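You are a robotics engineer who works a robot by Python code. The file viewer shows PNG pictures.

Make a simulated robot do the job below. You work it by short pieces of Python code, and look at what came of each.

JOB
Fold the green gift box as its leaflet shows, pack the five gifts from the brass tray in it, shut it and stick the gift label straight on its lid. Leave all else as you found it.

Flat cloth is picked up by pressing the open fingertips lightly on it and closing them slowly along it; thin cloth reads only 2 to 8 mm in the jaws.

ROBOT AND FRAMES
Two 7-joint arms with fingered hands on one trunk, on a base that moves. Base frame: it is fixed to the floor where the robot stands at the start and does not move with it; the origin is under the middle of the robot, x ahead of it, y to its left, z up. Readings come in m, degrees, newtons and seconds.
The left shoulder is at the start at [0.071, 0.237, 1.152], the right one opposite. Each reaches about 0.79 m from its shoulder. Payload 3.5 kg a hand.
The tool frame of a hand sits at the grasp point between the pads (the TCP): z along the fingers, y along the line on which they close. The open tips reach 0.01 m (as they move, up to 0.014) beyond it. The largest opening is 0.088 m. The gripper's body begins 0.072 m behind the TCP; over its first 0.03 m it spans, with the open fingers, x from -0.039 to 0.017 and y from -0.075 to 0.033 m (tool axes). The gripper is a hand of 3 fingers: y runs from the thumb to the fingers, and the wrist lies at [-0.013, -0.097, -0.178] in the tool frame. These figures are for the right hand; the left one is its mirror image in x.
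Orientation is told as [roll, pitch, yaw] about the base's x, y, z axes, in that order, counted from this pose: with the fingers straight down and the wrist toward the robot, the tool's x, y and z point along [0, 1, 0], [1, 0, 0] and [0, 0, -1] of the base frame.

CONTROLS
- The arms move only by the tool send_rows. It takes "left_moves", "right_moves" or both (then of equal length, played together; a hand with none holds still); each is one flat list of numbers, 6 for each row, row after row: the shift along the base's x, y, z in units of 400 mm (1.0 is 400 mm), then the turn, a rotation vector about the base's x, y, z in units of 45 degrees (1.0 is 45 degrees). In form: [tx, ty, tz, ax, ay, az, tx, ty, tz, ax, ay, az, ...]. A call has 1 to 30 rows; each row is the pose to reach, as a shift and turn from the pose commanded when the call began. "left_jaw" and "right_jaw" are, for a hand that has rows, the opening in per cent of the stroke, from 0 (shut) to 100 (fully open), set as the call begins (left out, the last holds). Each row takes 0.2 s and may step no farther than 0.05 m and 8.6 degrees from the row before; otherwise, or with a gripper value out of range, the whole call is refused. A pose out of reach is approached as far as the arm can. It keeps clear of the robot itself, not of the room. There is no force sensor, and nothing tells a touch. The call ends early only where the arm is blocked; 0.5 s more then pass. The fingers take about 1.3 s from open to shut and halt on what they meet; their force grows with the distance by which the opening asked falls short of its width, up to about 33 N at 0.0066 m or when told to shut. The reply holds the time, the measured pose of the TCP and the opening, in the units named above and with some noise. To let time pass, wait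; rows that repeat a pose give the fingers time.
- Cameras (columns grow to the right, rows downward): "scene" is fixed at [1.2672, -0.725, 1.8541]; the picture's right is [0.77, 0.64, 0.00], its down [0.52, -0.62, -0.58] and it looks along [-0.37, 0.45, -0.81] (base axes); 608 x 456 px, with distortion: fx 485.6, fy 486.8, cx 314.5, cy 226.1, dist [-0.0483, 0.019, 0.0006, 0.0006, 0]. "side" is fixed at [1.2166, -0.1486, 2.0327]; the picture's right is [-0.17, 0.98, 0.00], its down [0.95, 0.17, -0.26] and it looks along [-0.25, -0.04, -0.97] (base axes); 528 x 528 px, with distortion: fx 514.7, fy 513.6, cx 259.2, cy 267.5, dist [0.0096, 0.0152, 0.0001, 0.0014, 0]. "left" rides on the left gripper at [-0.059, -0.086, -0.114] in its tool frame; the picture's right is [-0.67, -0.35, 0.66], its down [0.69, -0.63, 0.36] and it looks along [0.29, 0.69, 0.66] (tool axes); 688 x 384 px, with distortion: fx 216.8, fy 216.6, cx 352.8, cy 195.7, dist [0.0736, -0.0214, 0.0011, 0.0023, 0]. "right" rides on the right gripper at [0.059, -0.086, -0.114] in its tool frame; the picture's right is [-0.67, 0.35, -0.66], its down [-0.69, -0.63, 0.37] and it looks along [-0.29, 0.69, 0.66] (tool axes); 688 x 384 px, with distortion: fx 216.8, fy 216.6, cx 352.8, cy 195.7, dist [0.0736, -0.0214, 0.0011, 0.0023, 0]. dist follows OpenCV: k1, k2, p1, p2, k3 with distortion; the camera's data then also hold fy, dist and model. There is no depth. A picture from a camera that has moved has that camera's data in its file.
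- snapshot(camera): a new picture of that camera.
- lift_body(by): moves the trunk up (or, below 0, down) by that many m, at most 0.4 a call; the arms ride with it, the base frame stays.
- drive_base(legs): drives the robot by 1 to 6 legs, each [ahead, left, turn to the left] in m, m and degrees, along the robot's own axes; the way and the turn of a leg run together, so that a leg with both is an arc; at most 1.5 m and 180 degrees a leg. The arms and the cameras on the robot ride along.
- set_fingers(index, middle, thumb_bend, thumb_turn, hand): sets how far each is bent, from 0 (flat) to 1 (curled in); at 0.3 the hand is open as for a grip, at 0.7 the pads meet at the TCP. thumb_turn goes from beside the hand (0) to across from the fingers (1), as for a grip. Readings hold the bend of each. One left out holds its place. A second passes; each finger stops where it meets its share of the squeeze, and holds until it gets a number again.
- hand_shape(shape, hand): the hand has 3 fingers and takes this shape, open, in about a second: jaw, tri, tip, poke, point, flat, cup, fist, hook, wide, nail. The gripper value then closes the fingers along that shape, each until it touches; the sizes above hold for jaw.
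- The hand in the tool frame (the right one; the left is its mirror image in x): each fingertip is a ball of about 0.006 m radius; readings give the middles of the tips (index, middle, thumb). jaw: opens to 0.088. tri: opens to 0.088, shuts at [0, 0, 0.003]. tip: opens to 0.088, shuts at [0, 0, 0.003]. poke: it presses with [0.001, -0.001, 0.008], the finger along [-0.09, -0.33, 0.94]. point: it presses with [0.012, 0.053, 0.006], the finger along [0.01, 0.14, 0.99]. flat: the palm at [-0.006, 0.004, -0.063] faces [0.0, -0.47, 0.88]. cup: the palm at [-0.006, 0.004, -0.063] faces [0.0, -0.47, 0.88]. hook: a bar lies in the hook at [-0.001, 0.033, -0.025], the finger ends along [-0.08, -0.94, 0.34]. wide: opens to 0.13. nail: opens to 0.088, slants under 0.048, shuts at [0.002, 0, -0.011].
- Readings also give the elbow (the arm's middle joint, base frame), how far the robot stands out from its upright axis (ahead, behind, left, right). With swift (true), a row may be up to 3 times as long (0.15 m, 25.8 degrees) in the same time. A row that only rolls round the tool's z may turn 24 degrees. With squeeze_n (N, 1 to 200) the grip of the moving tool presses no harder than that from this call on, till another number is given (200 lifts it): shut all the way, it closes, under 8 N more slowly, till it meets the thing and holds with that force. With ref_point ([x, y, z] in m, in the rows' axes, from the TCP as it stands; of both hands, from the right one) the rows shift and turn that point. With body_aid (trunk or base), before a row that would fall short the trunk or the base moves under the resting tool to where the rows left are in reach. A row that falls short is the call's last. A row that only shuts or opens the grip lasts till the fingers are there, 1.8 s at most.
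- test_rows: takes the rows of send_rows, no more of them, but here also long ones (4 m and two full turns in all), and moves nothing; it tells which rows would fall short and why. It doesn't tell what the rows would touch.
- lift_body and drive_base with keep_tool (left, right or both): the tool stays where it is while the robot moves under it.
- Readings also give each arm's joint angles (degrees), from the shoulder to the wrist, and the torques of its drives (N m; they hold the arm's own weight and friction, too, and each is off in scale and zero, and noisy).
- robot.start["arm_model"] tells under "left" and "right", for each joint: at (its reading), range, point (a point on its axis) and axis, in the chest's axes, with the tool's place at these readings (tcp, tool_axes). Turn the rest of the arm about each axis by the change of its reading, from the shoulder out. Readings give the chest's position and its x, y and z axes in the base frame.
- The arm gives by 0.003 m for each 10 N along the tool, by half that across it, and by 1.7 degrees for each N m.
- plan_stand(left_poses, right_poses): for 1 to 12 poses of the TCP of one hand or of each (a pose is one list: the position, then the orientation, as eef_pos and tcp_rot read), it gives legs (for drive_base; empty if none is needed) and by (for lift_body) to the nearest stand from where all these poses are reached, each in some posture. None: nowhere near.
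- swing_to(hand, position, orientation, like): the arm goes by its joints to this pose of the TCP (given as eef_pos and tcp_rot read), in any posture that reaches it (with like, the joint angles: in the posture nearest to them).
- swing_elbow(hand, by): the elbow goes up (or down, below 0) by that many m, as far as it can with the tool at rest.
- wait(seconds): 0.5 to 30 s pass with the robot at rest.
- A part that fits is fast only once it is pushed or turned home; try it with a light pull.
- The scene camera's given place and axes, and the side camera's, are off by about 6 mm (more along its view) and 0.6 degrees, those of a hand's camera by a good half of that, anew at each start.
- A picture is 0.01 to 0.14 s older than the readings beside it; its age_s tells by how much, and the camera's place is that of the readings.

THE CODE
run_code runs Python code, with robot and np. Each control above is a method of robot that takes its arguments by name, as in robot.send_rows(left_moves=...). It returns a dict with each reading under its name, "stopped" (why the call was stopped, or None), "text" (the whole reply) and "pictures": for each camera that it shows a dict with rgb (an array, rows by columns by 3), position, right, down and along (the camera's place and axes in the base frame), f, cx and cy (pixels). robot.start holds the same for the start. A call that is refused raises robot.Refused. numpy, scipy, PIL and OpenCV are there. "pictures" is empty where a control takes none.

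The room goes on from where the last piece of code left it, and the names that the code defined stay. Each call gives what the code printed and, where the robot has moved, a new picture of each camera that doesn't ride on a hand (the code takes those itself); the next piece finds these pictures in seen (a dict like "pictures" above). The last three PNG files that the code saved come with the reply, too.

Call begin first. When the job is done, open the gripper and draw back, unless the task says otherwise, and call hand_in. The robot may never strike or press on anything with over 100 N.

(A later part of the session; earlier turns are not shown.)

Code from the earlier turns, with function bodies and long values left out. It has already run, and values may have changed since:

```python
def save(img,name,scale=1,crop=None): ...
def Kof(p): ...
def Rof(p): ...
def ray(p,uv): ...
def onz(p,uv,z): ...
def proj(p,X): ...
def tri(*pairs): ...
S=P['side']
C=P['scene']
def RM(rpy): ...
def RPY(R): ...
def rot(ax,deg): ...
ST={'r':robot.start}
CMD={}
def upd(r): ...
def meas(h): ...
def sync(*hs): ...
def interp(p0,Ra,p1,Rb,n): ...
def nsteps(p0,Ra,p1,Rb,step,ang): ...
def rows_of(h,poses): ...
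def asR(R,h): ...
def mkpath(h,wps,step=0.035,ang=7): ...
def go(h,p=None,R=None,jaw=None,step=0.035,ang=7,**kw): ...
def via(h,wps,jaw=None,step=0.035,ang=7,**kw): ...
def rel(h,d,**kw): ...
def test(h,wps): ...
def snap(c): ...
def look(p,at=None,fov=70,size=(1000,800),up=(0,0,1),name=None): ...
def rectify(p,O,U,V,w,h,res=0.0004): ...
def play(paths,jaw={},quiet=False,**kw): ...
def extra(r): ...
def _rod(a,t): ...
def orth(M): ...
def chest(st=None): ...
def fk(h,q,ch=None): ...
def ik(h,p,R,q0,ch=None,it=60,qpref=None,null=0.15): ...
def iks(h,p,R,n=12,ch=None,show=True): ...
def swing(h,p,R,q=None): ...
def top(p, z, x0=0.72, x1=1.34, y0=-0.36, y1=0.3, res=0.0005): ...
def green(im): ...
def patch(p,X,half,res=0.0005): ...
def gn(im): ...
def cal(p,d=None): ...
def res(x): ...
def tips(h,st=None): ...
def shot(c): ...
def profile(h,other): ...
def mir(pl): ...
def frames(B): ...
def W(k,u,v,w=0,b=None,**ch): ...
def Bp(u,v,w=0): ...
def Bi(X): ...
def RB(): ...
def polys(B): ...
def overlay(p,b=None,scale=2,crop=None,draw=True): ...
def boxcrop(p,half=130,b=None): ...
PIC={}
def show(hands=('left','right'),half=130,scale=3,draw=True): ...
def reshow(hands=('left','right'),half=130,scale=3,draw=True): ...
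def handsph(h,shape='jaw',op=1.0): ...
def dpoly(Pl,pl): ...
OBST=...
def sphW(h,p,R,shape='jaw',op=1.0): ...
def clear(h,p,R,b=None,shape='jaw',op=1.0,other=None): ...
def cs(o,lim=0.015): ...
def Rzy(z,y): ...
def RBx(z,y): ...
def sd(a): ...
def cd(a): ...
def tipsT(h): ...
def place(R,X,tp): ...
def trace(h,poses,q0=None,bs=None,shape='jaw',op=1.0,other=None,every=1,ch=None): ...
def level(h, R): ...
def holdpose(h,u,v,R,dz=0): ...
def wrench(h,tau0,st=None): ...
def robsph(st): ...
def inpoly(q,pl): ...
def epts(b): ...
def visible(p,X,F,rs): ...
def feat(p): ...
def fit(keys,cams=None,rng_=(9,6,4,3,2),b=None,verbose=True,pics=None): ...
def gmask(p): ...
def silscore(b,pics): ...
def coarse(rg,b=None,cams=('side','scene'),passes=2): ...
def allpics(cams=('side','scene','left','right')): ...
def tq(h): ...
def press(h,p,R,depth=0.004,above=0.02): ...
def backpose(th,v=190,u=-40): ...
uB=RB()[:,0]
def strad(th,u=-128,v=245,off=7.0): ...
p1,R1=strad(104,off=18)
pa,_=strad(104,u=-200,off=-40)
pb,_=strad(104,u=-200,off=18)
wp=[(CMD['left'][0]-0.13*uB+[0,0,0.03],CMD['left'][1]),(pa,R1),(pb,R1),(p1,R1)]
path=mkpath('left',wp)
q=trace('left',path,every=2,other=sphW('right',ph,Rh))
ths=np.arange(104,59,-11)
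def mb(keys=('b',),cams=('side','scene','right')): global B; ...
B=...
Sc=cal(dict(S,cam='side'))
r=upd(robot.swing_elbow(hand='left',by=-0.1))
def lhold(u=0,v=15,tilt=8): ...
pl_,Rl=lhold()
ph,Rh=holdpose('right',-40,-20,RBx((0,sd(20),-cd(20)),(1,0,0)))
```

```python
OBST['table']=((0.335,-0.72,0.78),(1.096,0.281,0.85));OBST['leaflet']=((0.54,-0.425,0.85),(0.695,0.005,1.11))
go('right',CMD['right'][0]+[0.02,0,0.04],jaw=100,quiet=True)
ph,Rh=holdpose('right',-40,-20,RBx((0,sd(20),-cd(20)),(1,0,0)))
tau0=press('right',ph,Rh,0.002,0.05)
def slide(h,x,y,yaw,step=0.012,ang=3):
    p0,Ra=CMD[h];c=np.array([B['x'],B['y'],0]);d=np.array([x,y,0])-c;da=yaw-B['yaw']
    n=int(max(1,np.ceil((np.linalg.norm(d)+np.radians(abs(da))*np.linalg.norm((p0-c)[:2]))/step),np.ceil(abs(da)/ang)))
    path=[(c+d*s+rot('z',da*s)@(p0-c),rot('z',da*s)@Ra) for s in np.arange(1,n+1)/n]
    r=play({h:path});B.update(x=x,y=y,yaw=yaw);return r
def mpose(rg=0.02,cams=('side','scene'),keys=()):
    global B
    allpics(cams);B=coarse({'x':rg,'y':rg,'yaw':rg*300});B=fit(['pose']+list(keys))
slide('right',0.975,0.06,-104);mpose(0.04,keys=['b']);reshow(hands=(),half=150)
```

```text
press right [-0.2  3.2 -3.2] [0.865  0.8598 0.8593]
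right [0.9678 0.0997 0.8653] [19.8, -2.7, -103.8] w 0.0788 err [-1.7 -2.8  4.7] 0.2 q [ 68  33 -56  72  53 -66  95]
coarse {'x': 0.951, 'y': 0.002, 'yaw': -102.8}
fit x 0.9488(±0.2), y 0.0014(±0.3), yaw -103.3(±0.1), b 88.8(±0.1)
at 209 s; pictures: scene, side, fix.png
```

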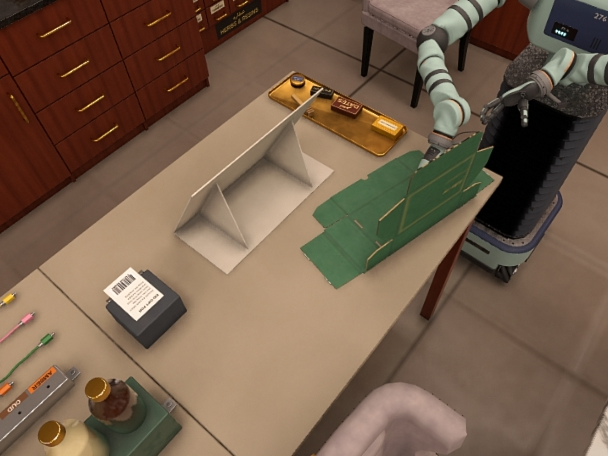

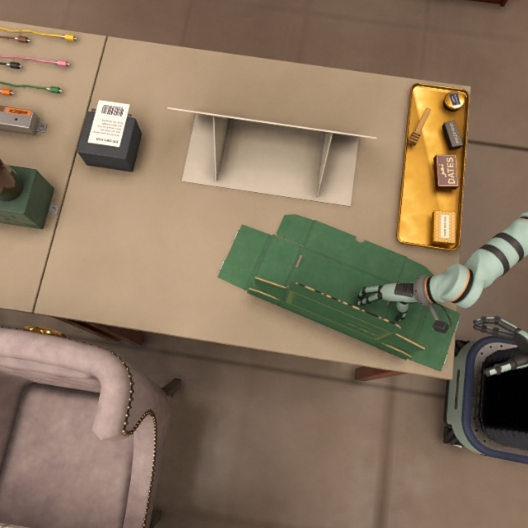

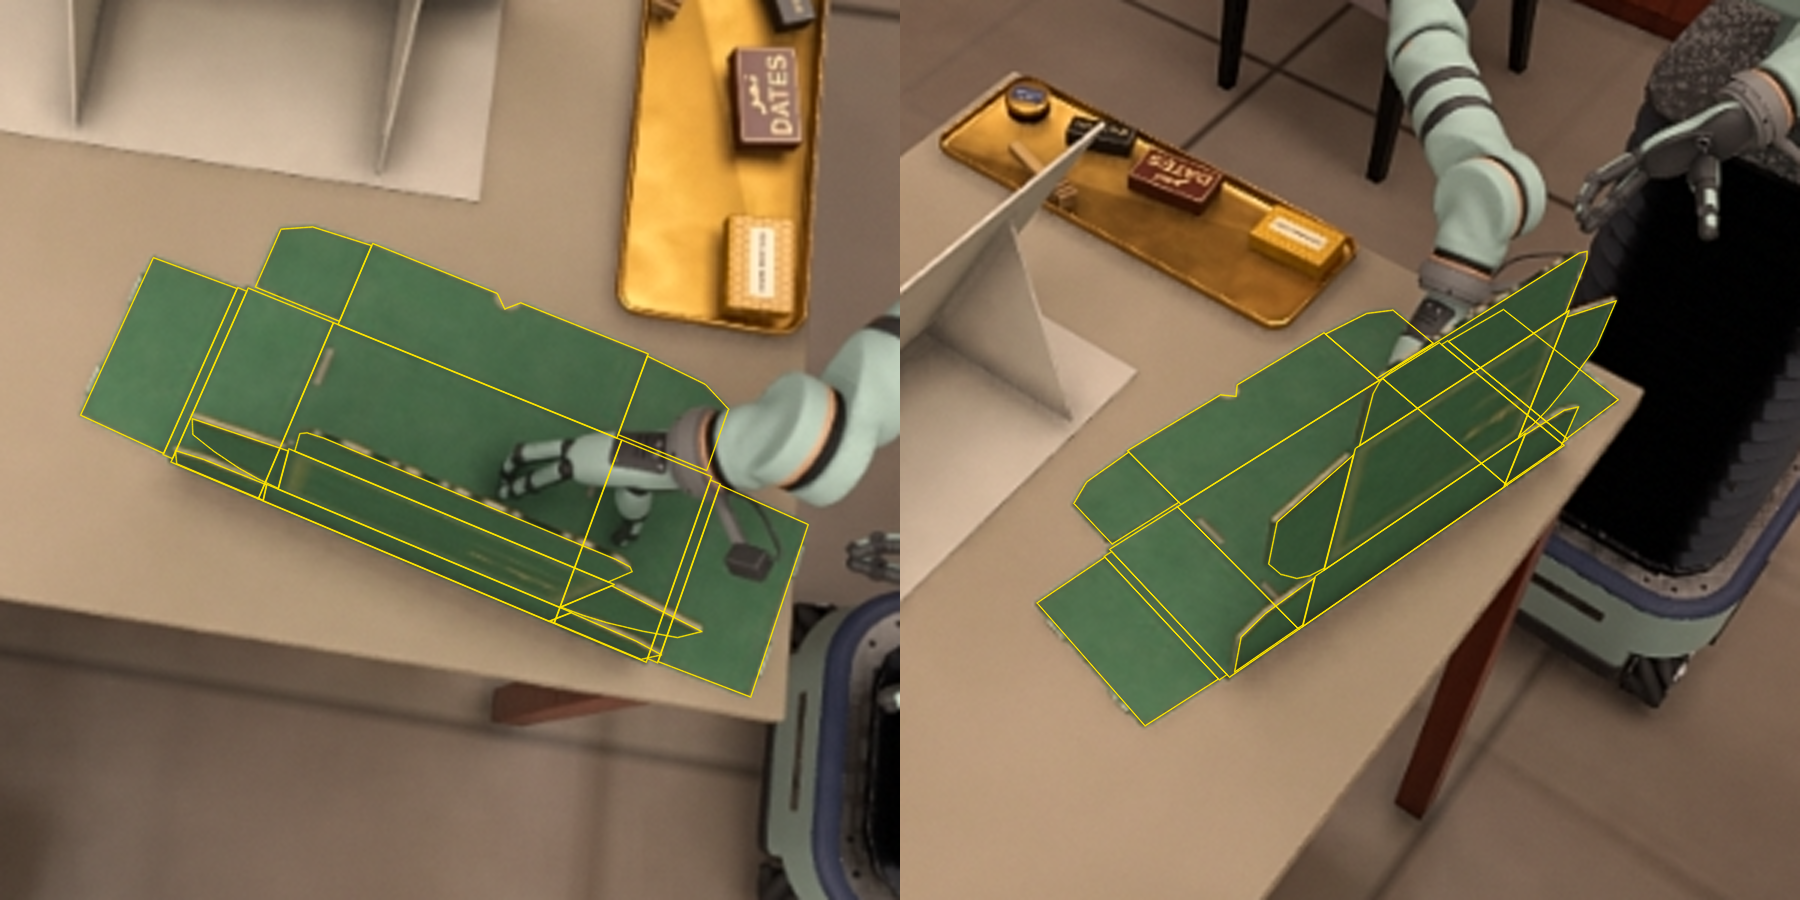

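```python
rel('right',(0,0,0.02),jaw=100,quiet=True)
ph,Rh=holdpose('right',-40,-20,RBx((0,sd(20),-cd(20)),(1,0,0)))
tau0=press('right',ph,Rh,0.006,0.02)
b0=dict(B);slide('right',B['x']+0.012,B['y']+0.03,B['yaw'],step=0.006);print(np.round(wrench('right',tau0),1),ST['r']['right_fingertips']);mpose(0.04,keys=['b']);reshow(hands=(),half=150)
```

```text
press right [  0.9   0.5 -11.7] [0.8638 0.8593 0.8586]
right [0.953  0.0726 0.8617] [19.9, -3.8, -103.3] w 0.0863 err [-0.9 -1.7  5.7] 0.9 q [ 70  31 -56  62  54 -59  86]
[ 0.9  4.9 -9.9] [[0.005, 0.0494, 0.0025], [-0.0087, 0.0528, 0.0029], [0.0008, -0.0511, -0.0005]]
coarse {'x': 0.947, 'y': 0.003, 'yaw': -103.287}
fit x 0.9493(±0.2), y 0.0031(±0.3), yaw -103.4(±0.1), b 88.7(±0.1)
at 217 s; pictures: scene, side, fix.png
```

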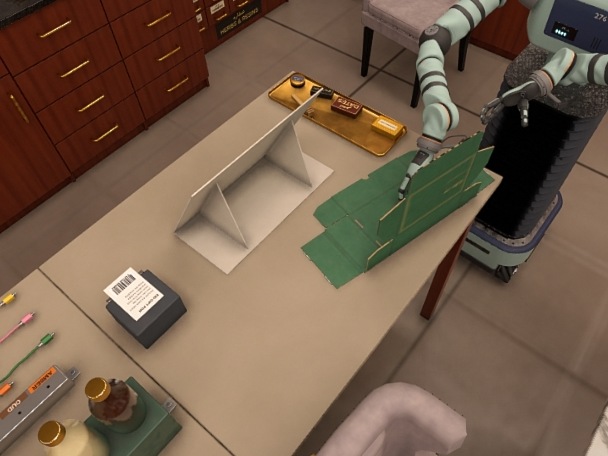

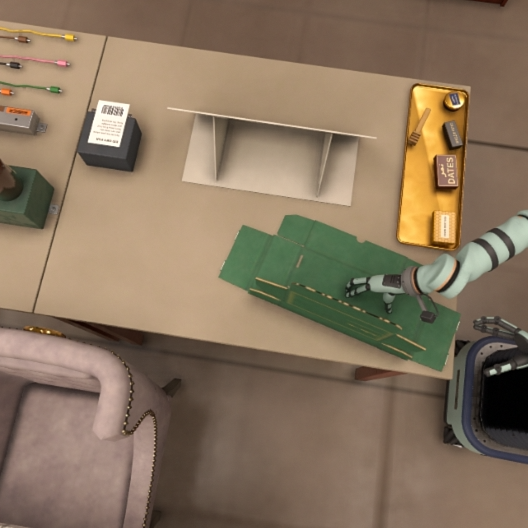

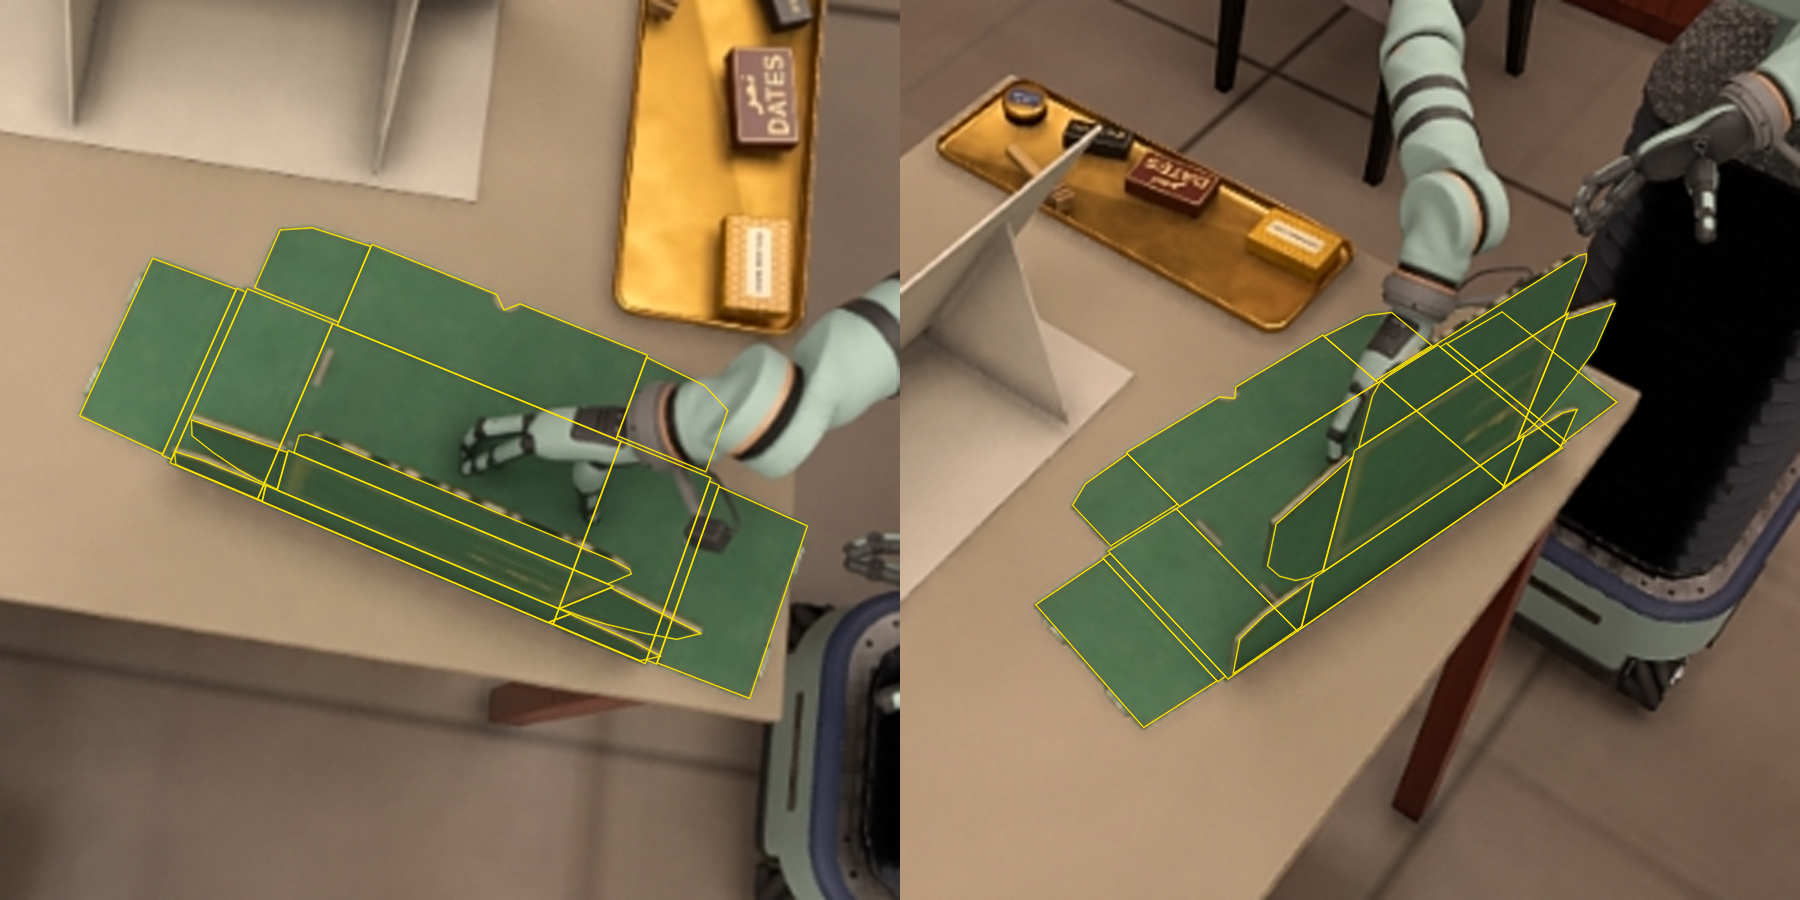

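```python
rel('right',(0,0,0.05),quiet=True)
upd(robot.hand_shape(shape='flat',hand='right'));print(ST['r']['right_fingertips'],ST['r']['right_bend'])
Rh=RBx((0,0,-1),(cd(20),sd(20),0));T=tipsT('right')@Rh.T;print(T)
ph=Bp(0,10,0)+[0,0,0.0065]-np.r_[T[:2,:2].mean(0),T[:,2].min()]
trace('right',[(ph,Rh)]);print(cs(clear('right',ph,Rh),0.04))
tau0=press('right',ph,Rh,0.003,0.04)
slide('right',B['x']+0.012,B['y']+0.03,B['yaw'],step=0.006);print(np.round(wrench('right',tau0),1),ST['r']['right_fingertips']);mpose(0.04,keys=['b']);allpics();reshow(hands=('right',),half=150)
```

```text
[[0.0104, 0.0801, -0.0189], [-0.009, 0.0844, -0.0115], [0.0407, 0.042, -0.0359]] [0.01, 0.04, 0.33, 0.18]
[[ 0.0196 -0.0784  0.0189]
 [ 0.0008 -0.0849  0.0115]
 [ 0.0453 -0.037   0.0359]]
0 [0.949 0.082 0.848] [ 73  26 -55  54  62 -66  56] e0.000 elb [0.77 0.42 1.05] {'base': -7, 'sl': -7, 'table': -7}
{'base': -7, 'f': 35, 'efl': 38, 'sl': -7, 'table': -7}
press right [0.3 0.1 0.1] [0.8649 0.8593 0.883 ]
right [0.9625 0.1115 0.8441] [-0.1, 0.0, -83.4] w 0.0806 err [ 1.7 -0.9 -0.4] 0.1 q [ 73  31 -63  66  62 -69  68]
[ 1.3 -2.4 -0.8] [[0.01, 0.0814, -0.0209], [-0.0097, 0.0888, -0.0153], [0.0344, 0.0472, -0.0391]]
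coarse {'x': 0.947, 'y': 0.005, 'yaw': -103.353}
fit x 0.9494(±0.2), y 0.0031(±0.3), yaw -103.3(±0.1), b 88.7(±0.1)
at 223 s; pictures: scene, side, fix.png, right.png
```

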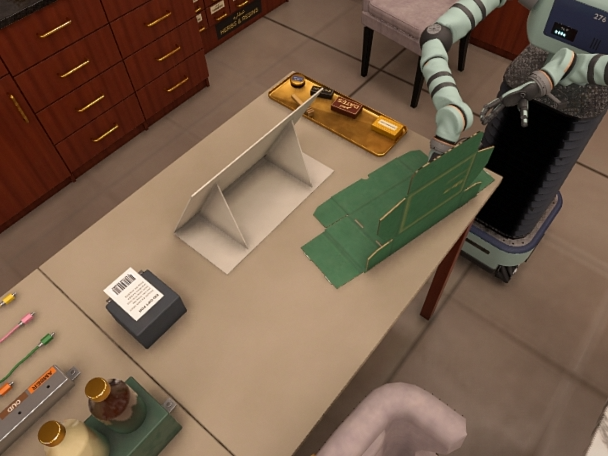

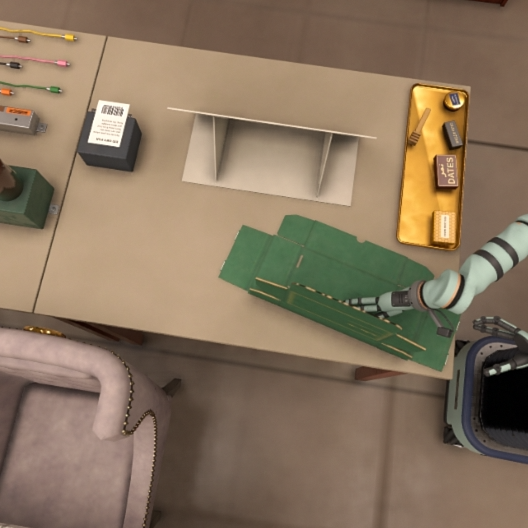

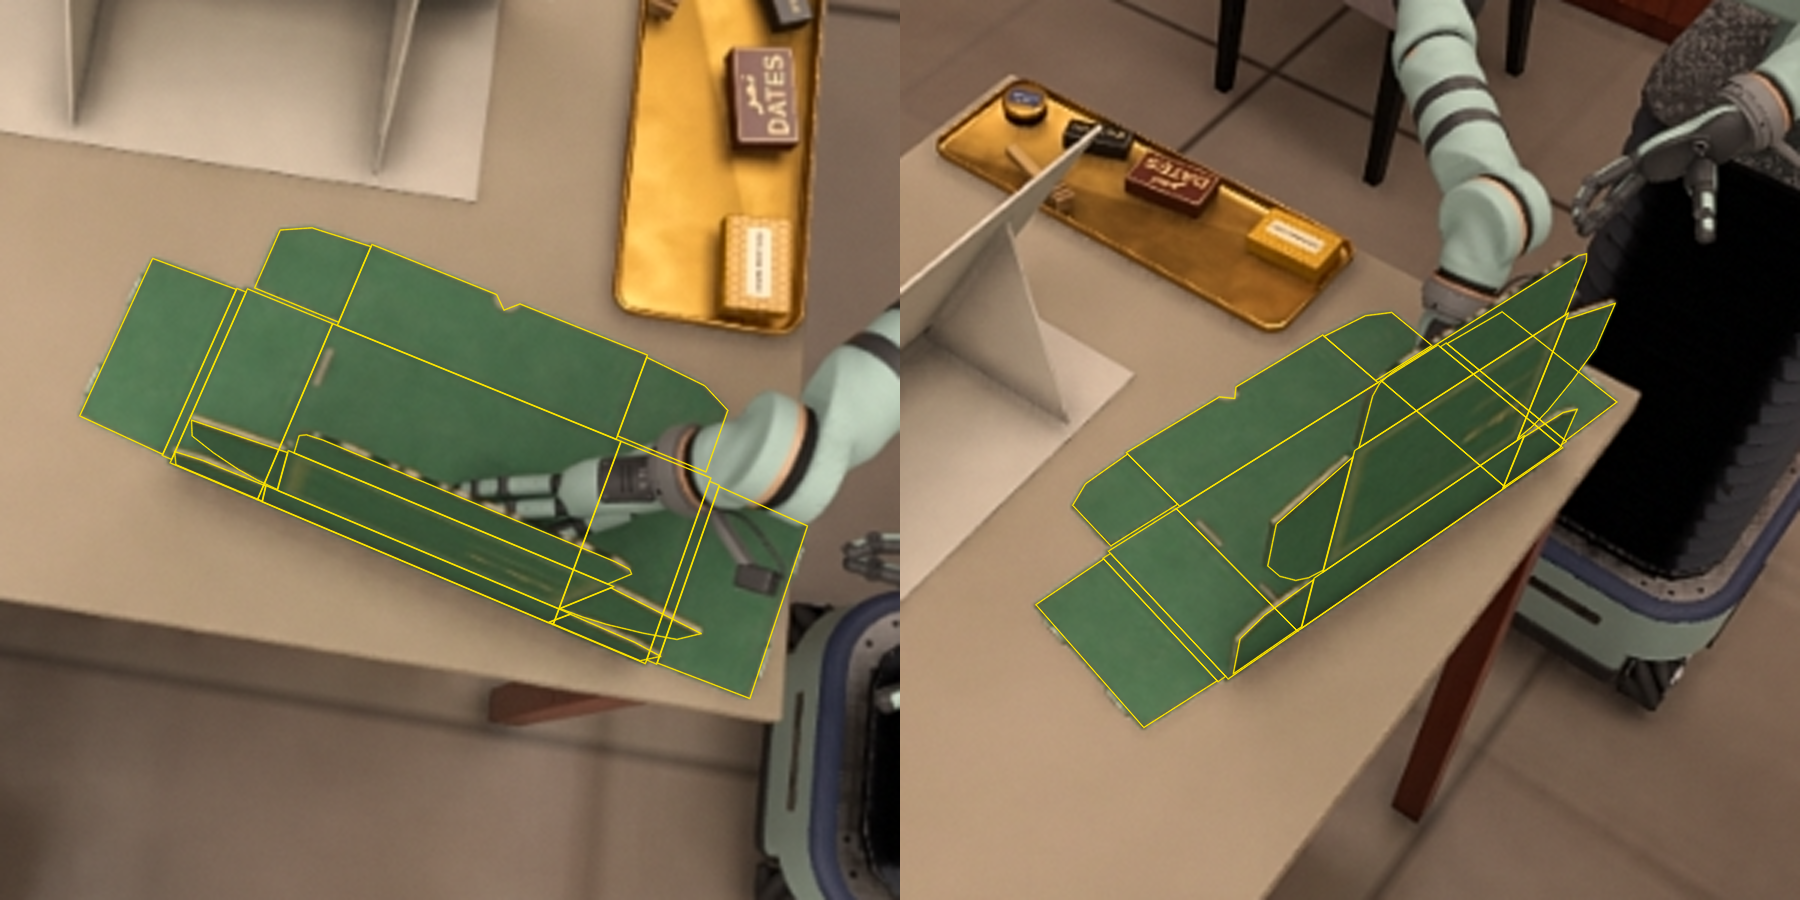

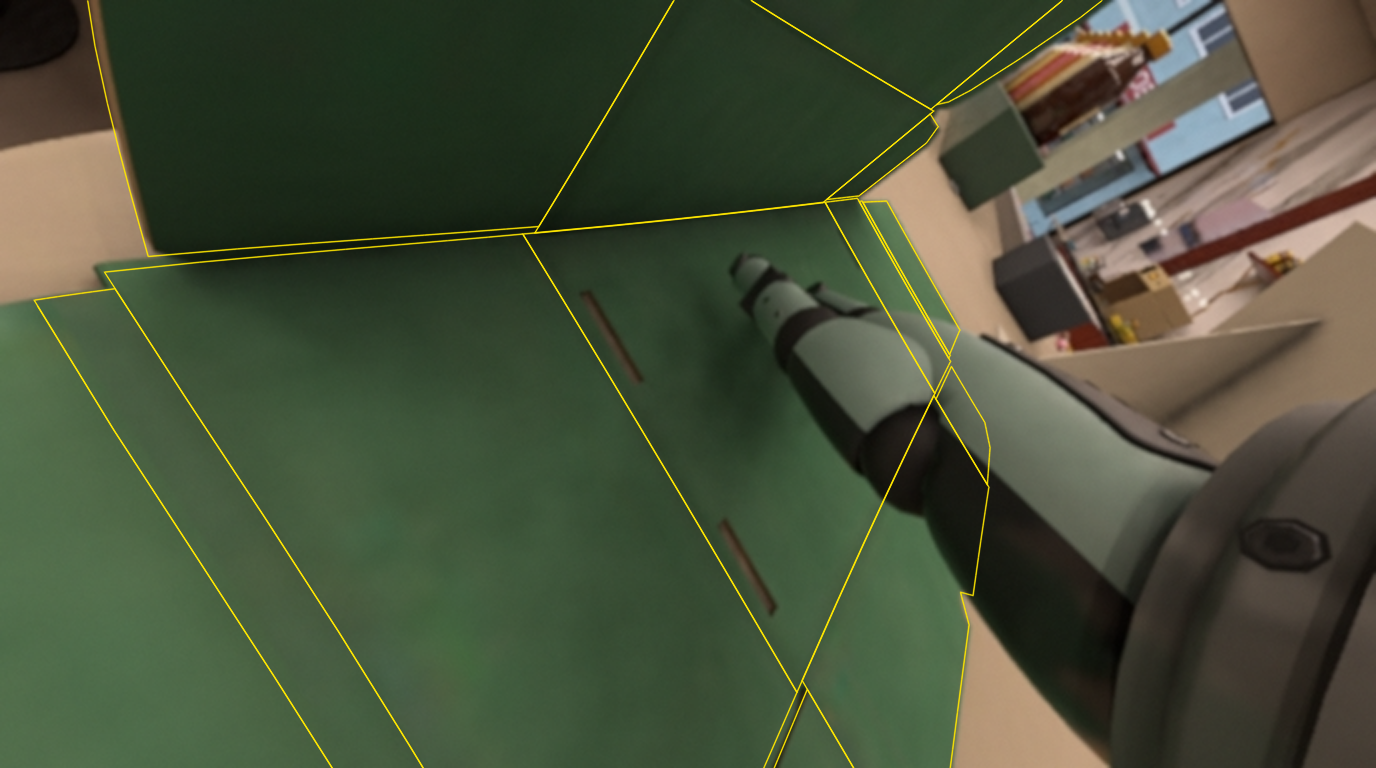

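```python
rel('right',(0,0,-0.012),step=0.004);print(np.round(wrench('right',tau0),1),ST['r']['right_fingertips'],tips('right'))
slide('right',B['x']+0.005,B['y']+0.03,B['yaw'],step=0.006);print(np.round(wrench('right',tau0),1),ST['r']['right_fingertips']);mpose(0.04,keys=['b'])
```

```text
right [0.9614 0.1112 0.8348] [-0.1, -1.0, -83.4] w 0.0806 err [ 0.6 -1.2  2.3] 1.0 q [ 72  30 -63  66  60 -67  68]
[ 0.  -0.8 -5.6] [[0.01, 0.0814, -0.0209], [-0.009, 0.0922, -0.0201], [0.0341, 0.0477, -0.039]] [[0.9807 0.0319 0.8571]
 [0.963  0.0189 0.8565]
 [1.0007 0.0684 0.8746]]
right [0.966  0.1407 0.8369] [-0.3, -1.3, -83.5] w 0.0002 err [ 0.2 -1.7  4.4] 1.3 q [ 51  13 -22  76  38 -88  53]
[ 0.4 17.  -3.4] [[0.009, 0.0797, -0.0192], [-0.0093, 0.0901, -0.019], [0.0341, 0.0477, -0.039]]
coarse {'x': 0.948, 'y': 0.013, 'yaw': -103.338}
fit x 0.9502(±0.2), y 0.0095(±0.3), yaw -103.5(±0.1), b 88.6(±0.1)
at 226 s; pictures: scene, side
```

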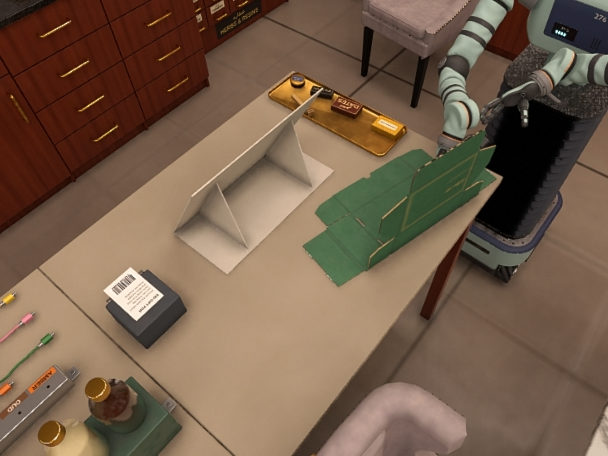

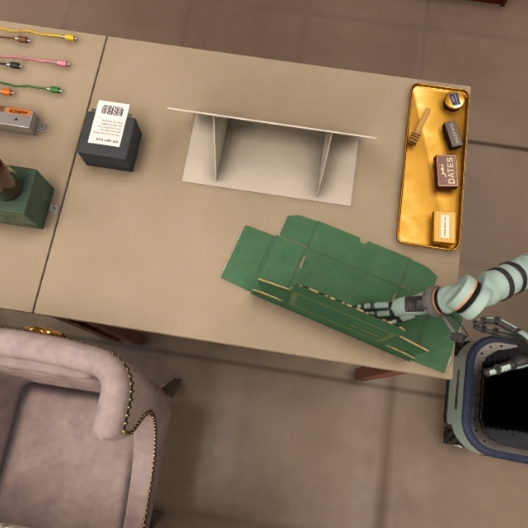

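```python
rel('right',(0,0,0.05),quiet=True)
upd(robot.hand_shape(shape='jaw',hand='right'))
go('right',(0.85,0.22,1.03),(10,0,-70))
Rp=RBx((cd(35),0,-sd(35)),(0,-1,0));pp=W('ebl',-163,116,-1.5)
wp=[(pp-0.06*Rp[:,2],Rp),(pp,Rp)]
path=mkpath('left',wp);q=trace('left',path,every=2,other=sphW('right',*CMD['right']))
print(cs(clear('left',pp,Rp,op=0.0)))
trace('left',[(pp+[0.05,0.165,0],Rp)],q);
```

```text
right [0.8505 0.2185 1.0282] [9.9, 0.0, -70.3] w 0.0859 err [ 0.5 -1.5 -1.8] 0.3 q [  53   30    1  103   95 -132   62]
0 [1.048 0.256 1.007] [ 97  45 -90 123  38 -74  23] e0.000 elb [1.39 0.41 1.19] {}
2 [1.063 0.226 0.966] [ 80  51 -78 116  35 -48   2] e0.000 elb [1.44 0.43 1.12] {}
4 [1.078 0.197 0.925] [ 79  53 -83 102  43 -18 -16] e0.000 elb [1.45 0.44 1.12] {}
6 [1.067 0.149 0.89 ] [ 84  44 -92  85  43  -5 -19] e0.000 elb [1.4  0.42 1.12] {}
{'ebl': -4}
0 [1.117 0.314 0.89 ] [ 53  61 -68 127  29 -32 -11] e0.000 elb [1.51 0.52 1.05] {}
at 230 s; pictures: scene, side
```

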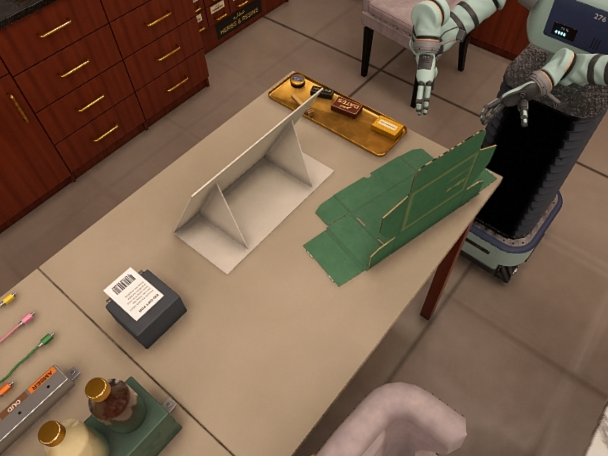

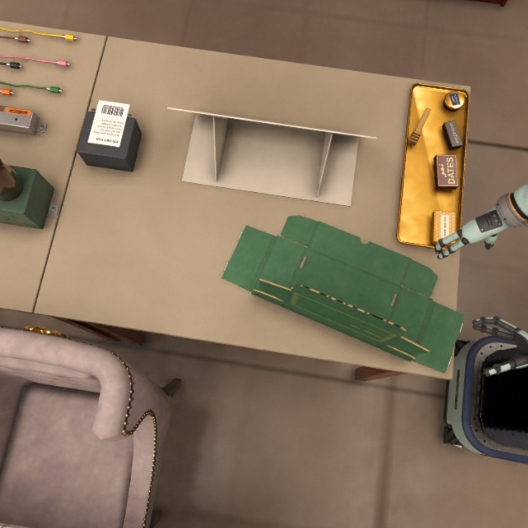

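```python
r=via('left',wp,jaw=50,step=0.025)
go('left',jaw=0,squeeze_n=10);print(ST['r']['left_fingertips'])
allpics();B=fit(['pose','b','ebl'])
slide('left',B['x']+0.025,B['y']+0.07,B['yaw'],step=0.008);mpose(0.03,cams=('side','scene','right'),keys=['b','ebl']);PIC['left']=shot('left');reshow(hands=('left',),half=150)
```

```text
left [1.0667 0.1476 0.8901] [54.8, -0.3, 166.5] w 0.0431 err [ 0.1 -1.5 -0.4] 0.4 q [ 87  44 -96  86   7  -3  19]
left [1.067  0.1466 0.8896] [54.8, -0.3, 166.5] w 0.0 err [ 0.4 -2.5 -0.9] 0.4 q [ 87  44 -96  85   7  -3  19]
[[-0.0055, 0.0028, 0.003], [0.0093, 0.0033, 0.0015], [0.0003, -0.0072, 0.0015]]
fit x 0.9534(±0.1), y 0.0110(±0.2), yaw -105.0(±0.0), b 88.6(±0.1), ebl -2.7(±0.9)
left [1.0914 0.2173 0.8901] [54.8, -0.3, 166.6] w 0.0 err [-0.2 -1.8 -0.4] 0.4 q [ 81  54 -93 105   7 -15  20]
coarse {'x': 0.987, 'y': 0.075, 'yaw': -101.407}
fit x 0.9894(±0.1), y 0.0745(±0.2), yaw -100.8(±0.0), b 90.2(±0.1), ebl -5.6(±1.0)
at 238 s; pictures: scene, side, fix.png, left.png
```

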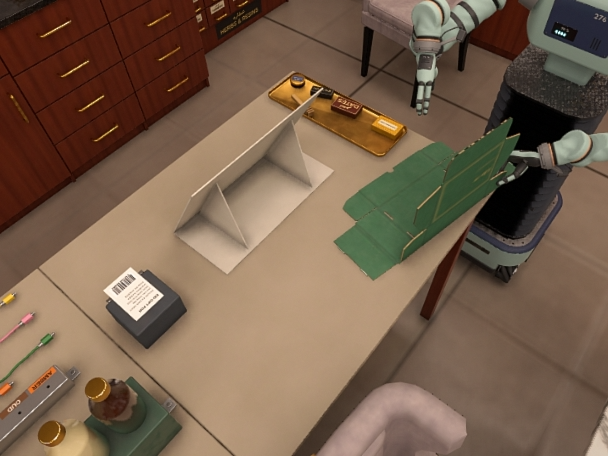

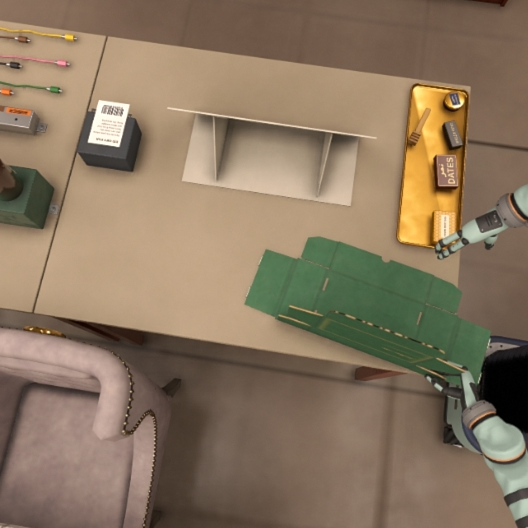

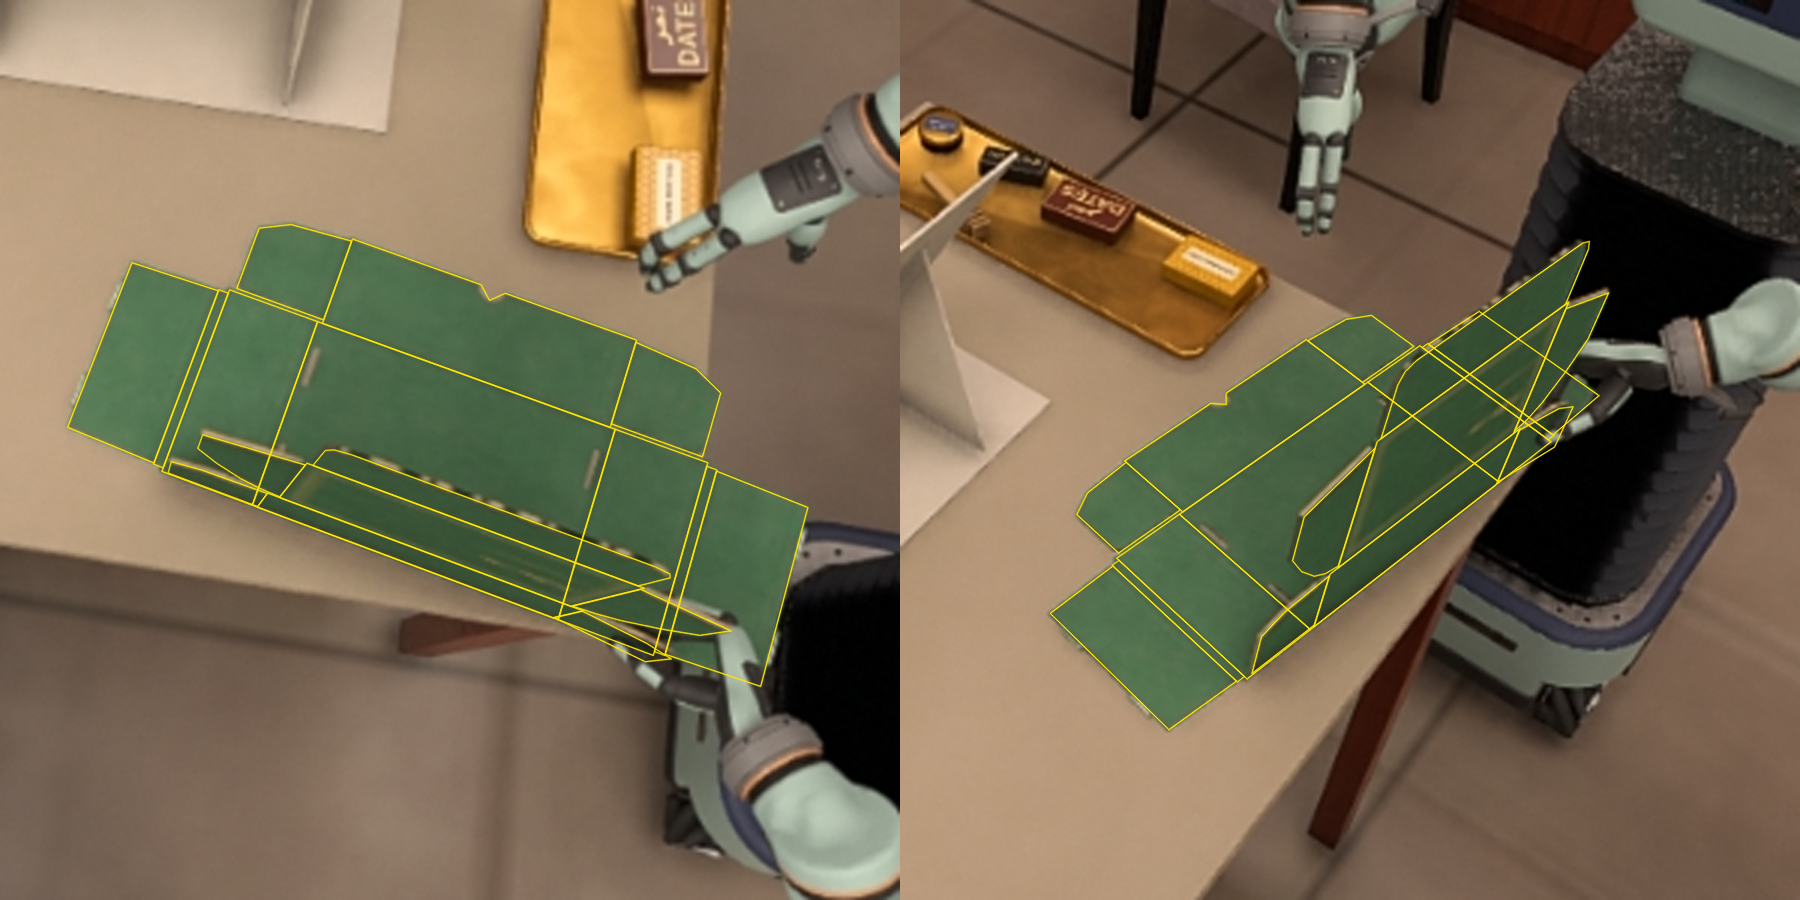

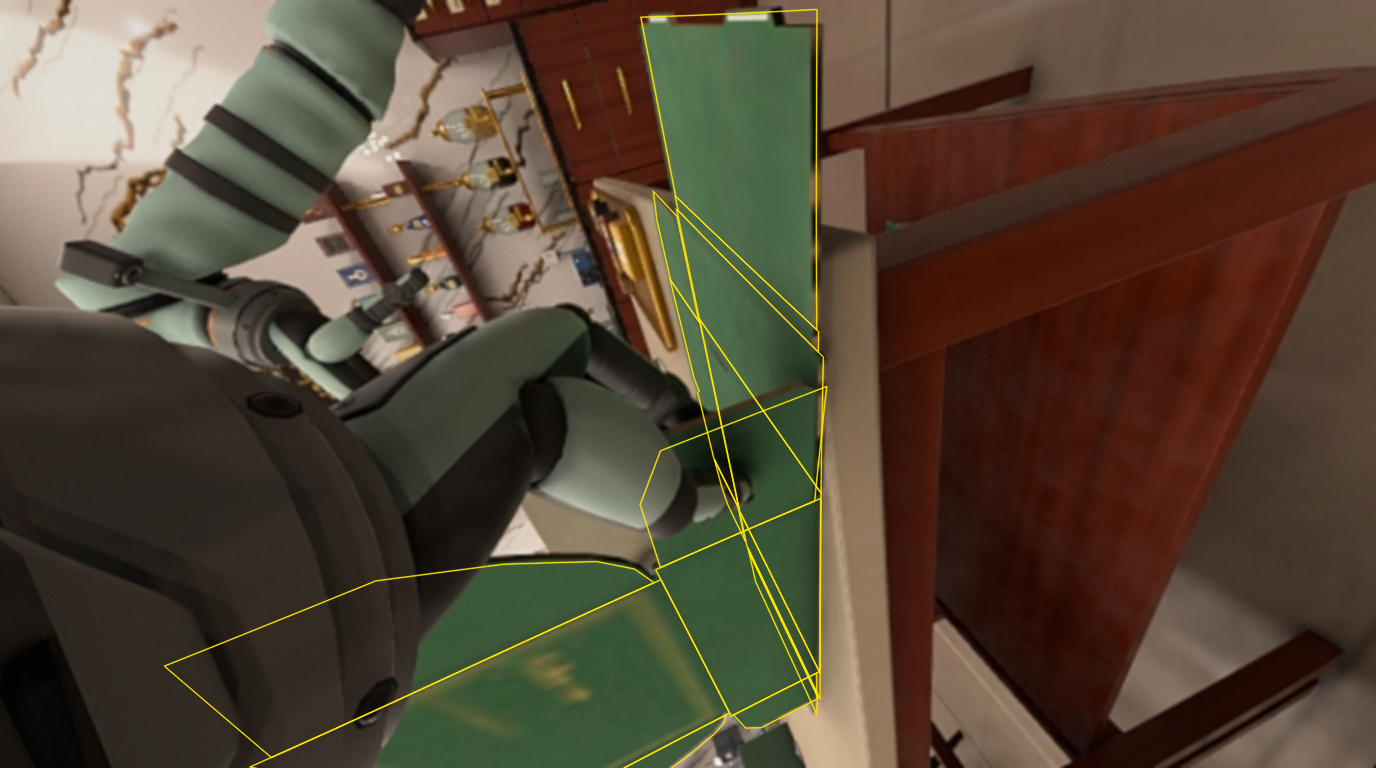

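```python
slide('left',B['x']-0.008,B['y']+0.115,B['yaw'],step=0.008)
go('left',jaw=40);mpose(0.03,cams=('side','scene','right'),keys=['b','ebl']);reshow(hands=('right',),half=150)
print(W('f',-118,-153),W('f',-118,-78),W('f',-60,-153))
```

```text
left [1.0835 0.3334 0.8908] [54.8, -0.3, 166.6] w 0.0 err [-0.1 -0.7  0.3] 0.4 q [ 74  58 -91 130   6 -39  26]
left [1.0835 0.333  0.891 ] [54.8, -0.3, 166.5] w 0.0358 err [-0.1 -1.1  0.5] 0.4 q [ 74  58 -91 130   6 -39  26]
coarse {'x': 1.002, 'y': 0.178, 'yaw': -93.137}
fit x 1.0020(±0.1), y 0.1754(±0.3), yaw -92.7(±0.1), b 90.0(±0.1), ebl -5.1(±1.1)
[0.8547 0.3005 0.8525] [0.9297 0.297  0.8525] [0.852  0.2426 0.8525]
at 243 s; pictures: scene, side, fix.png, right.png
```

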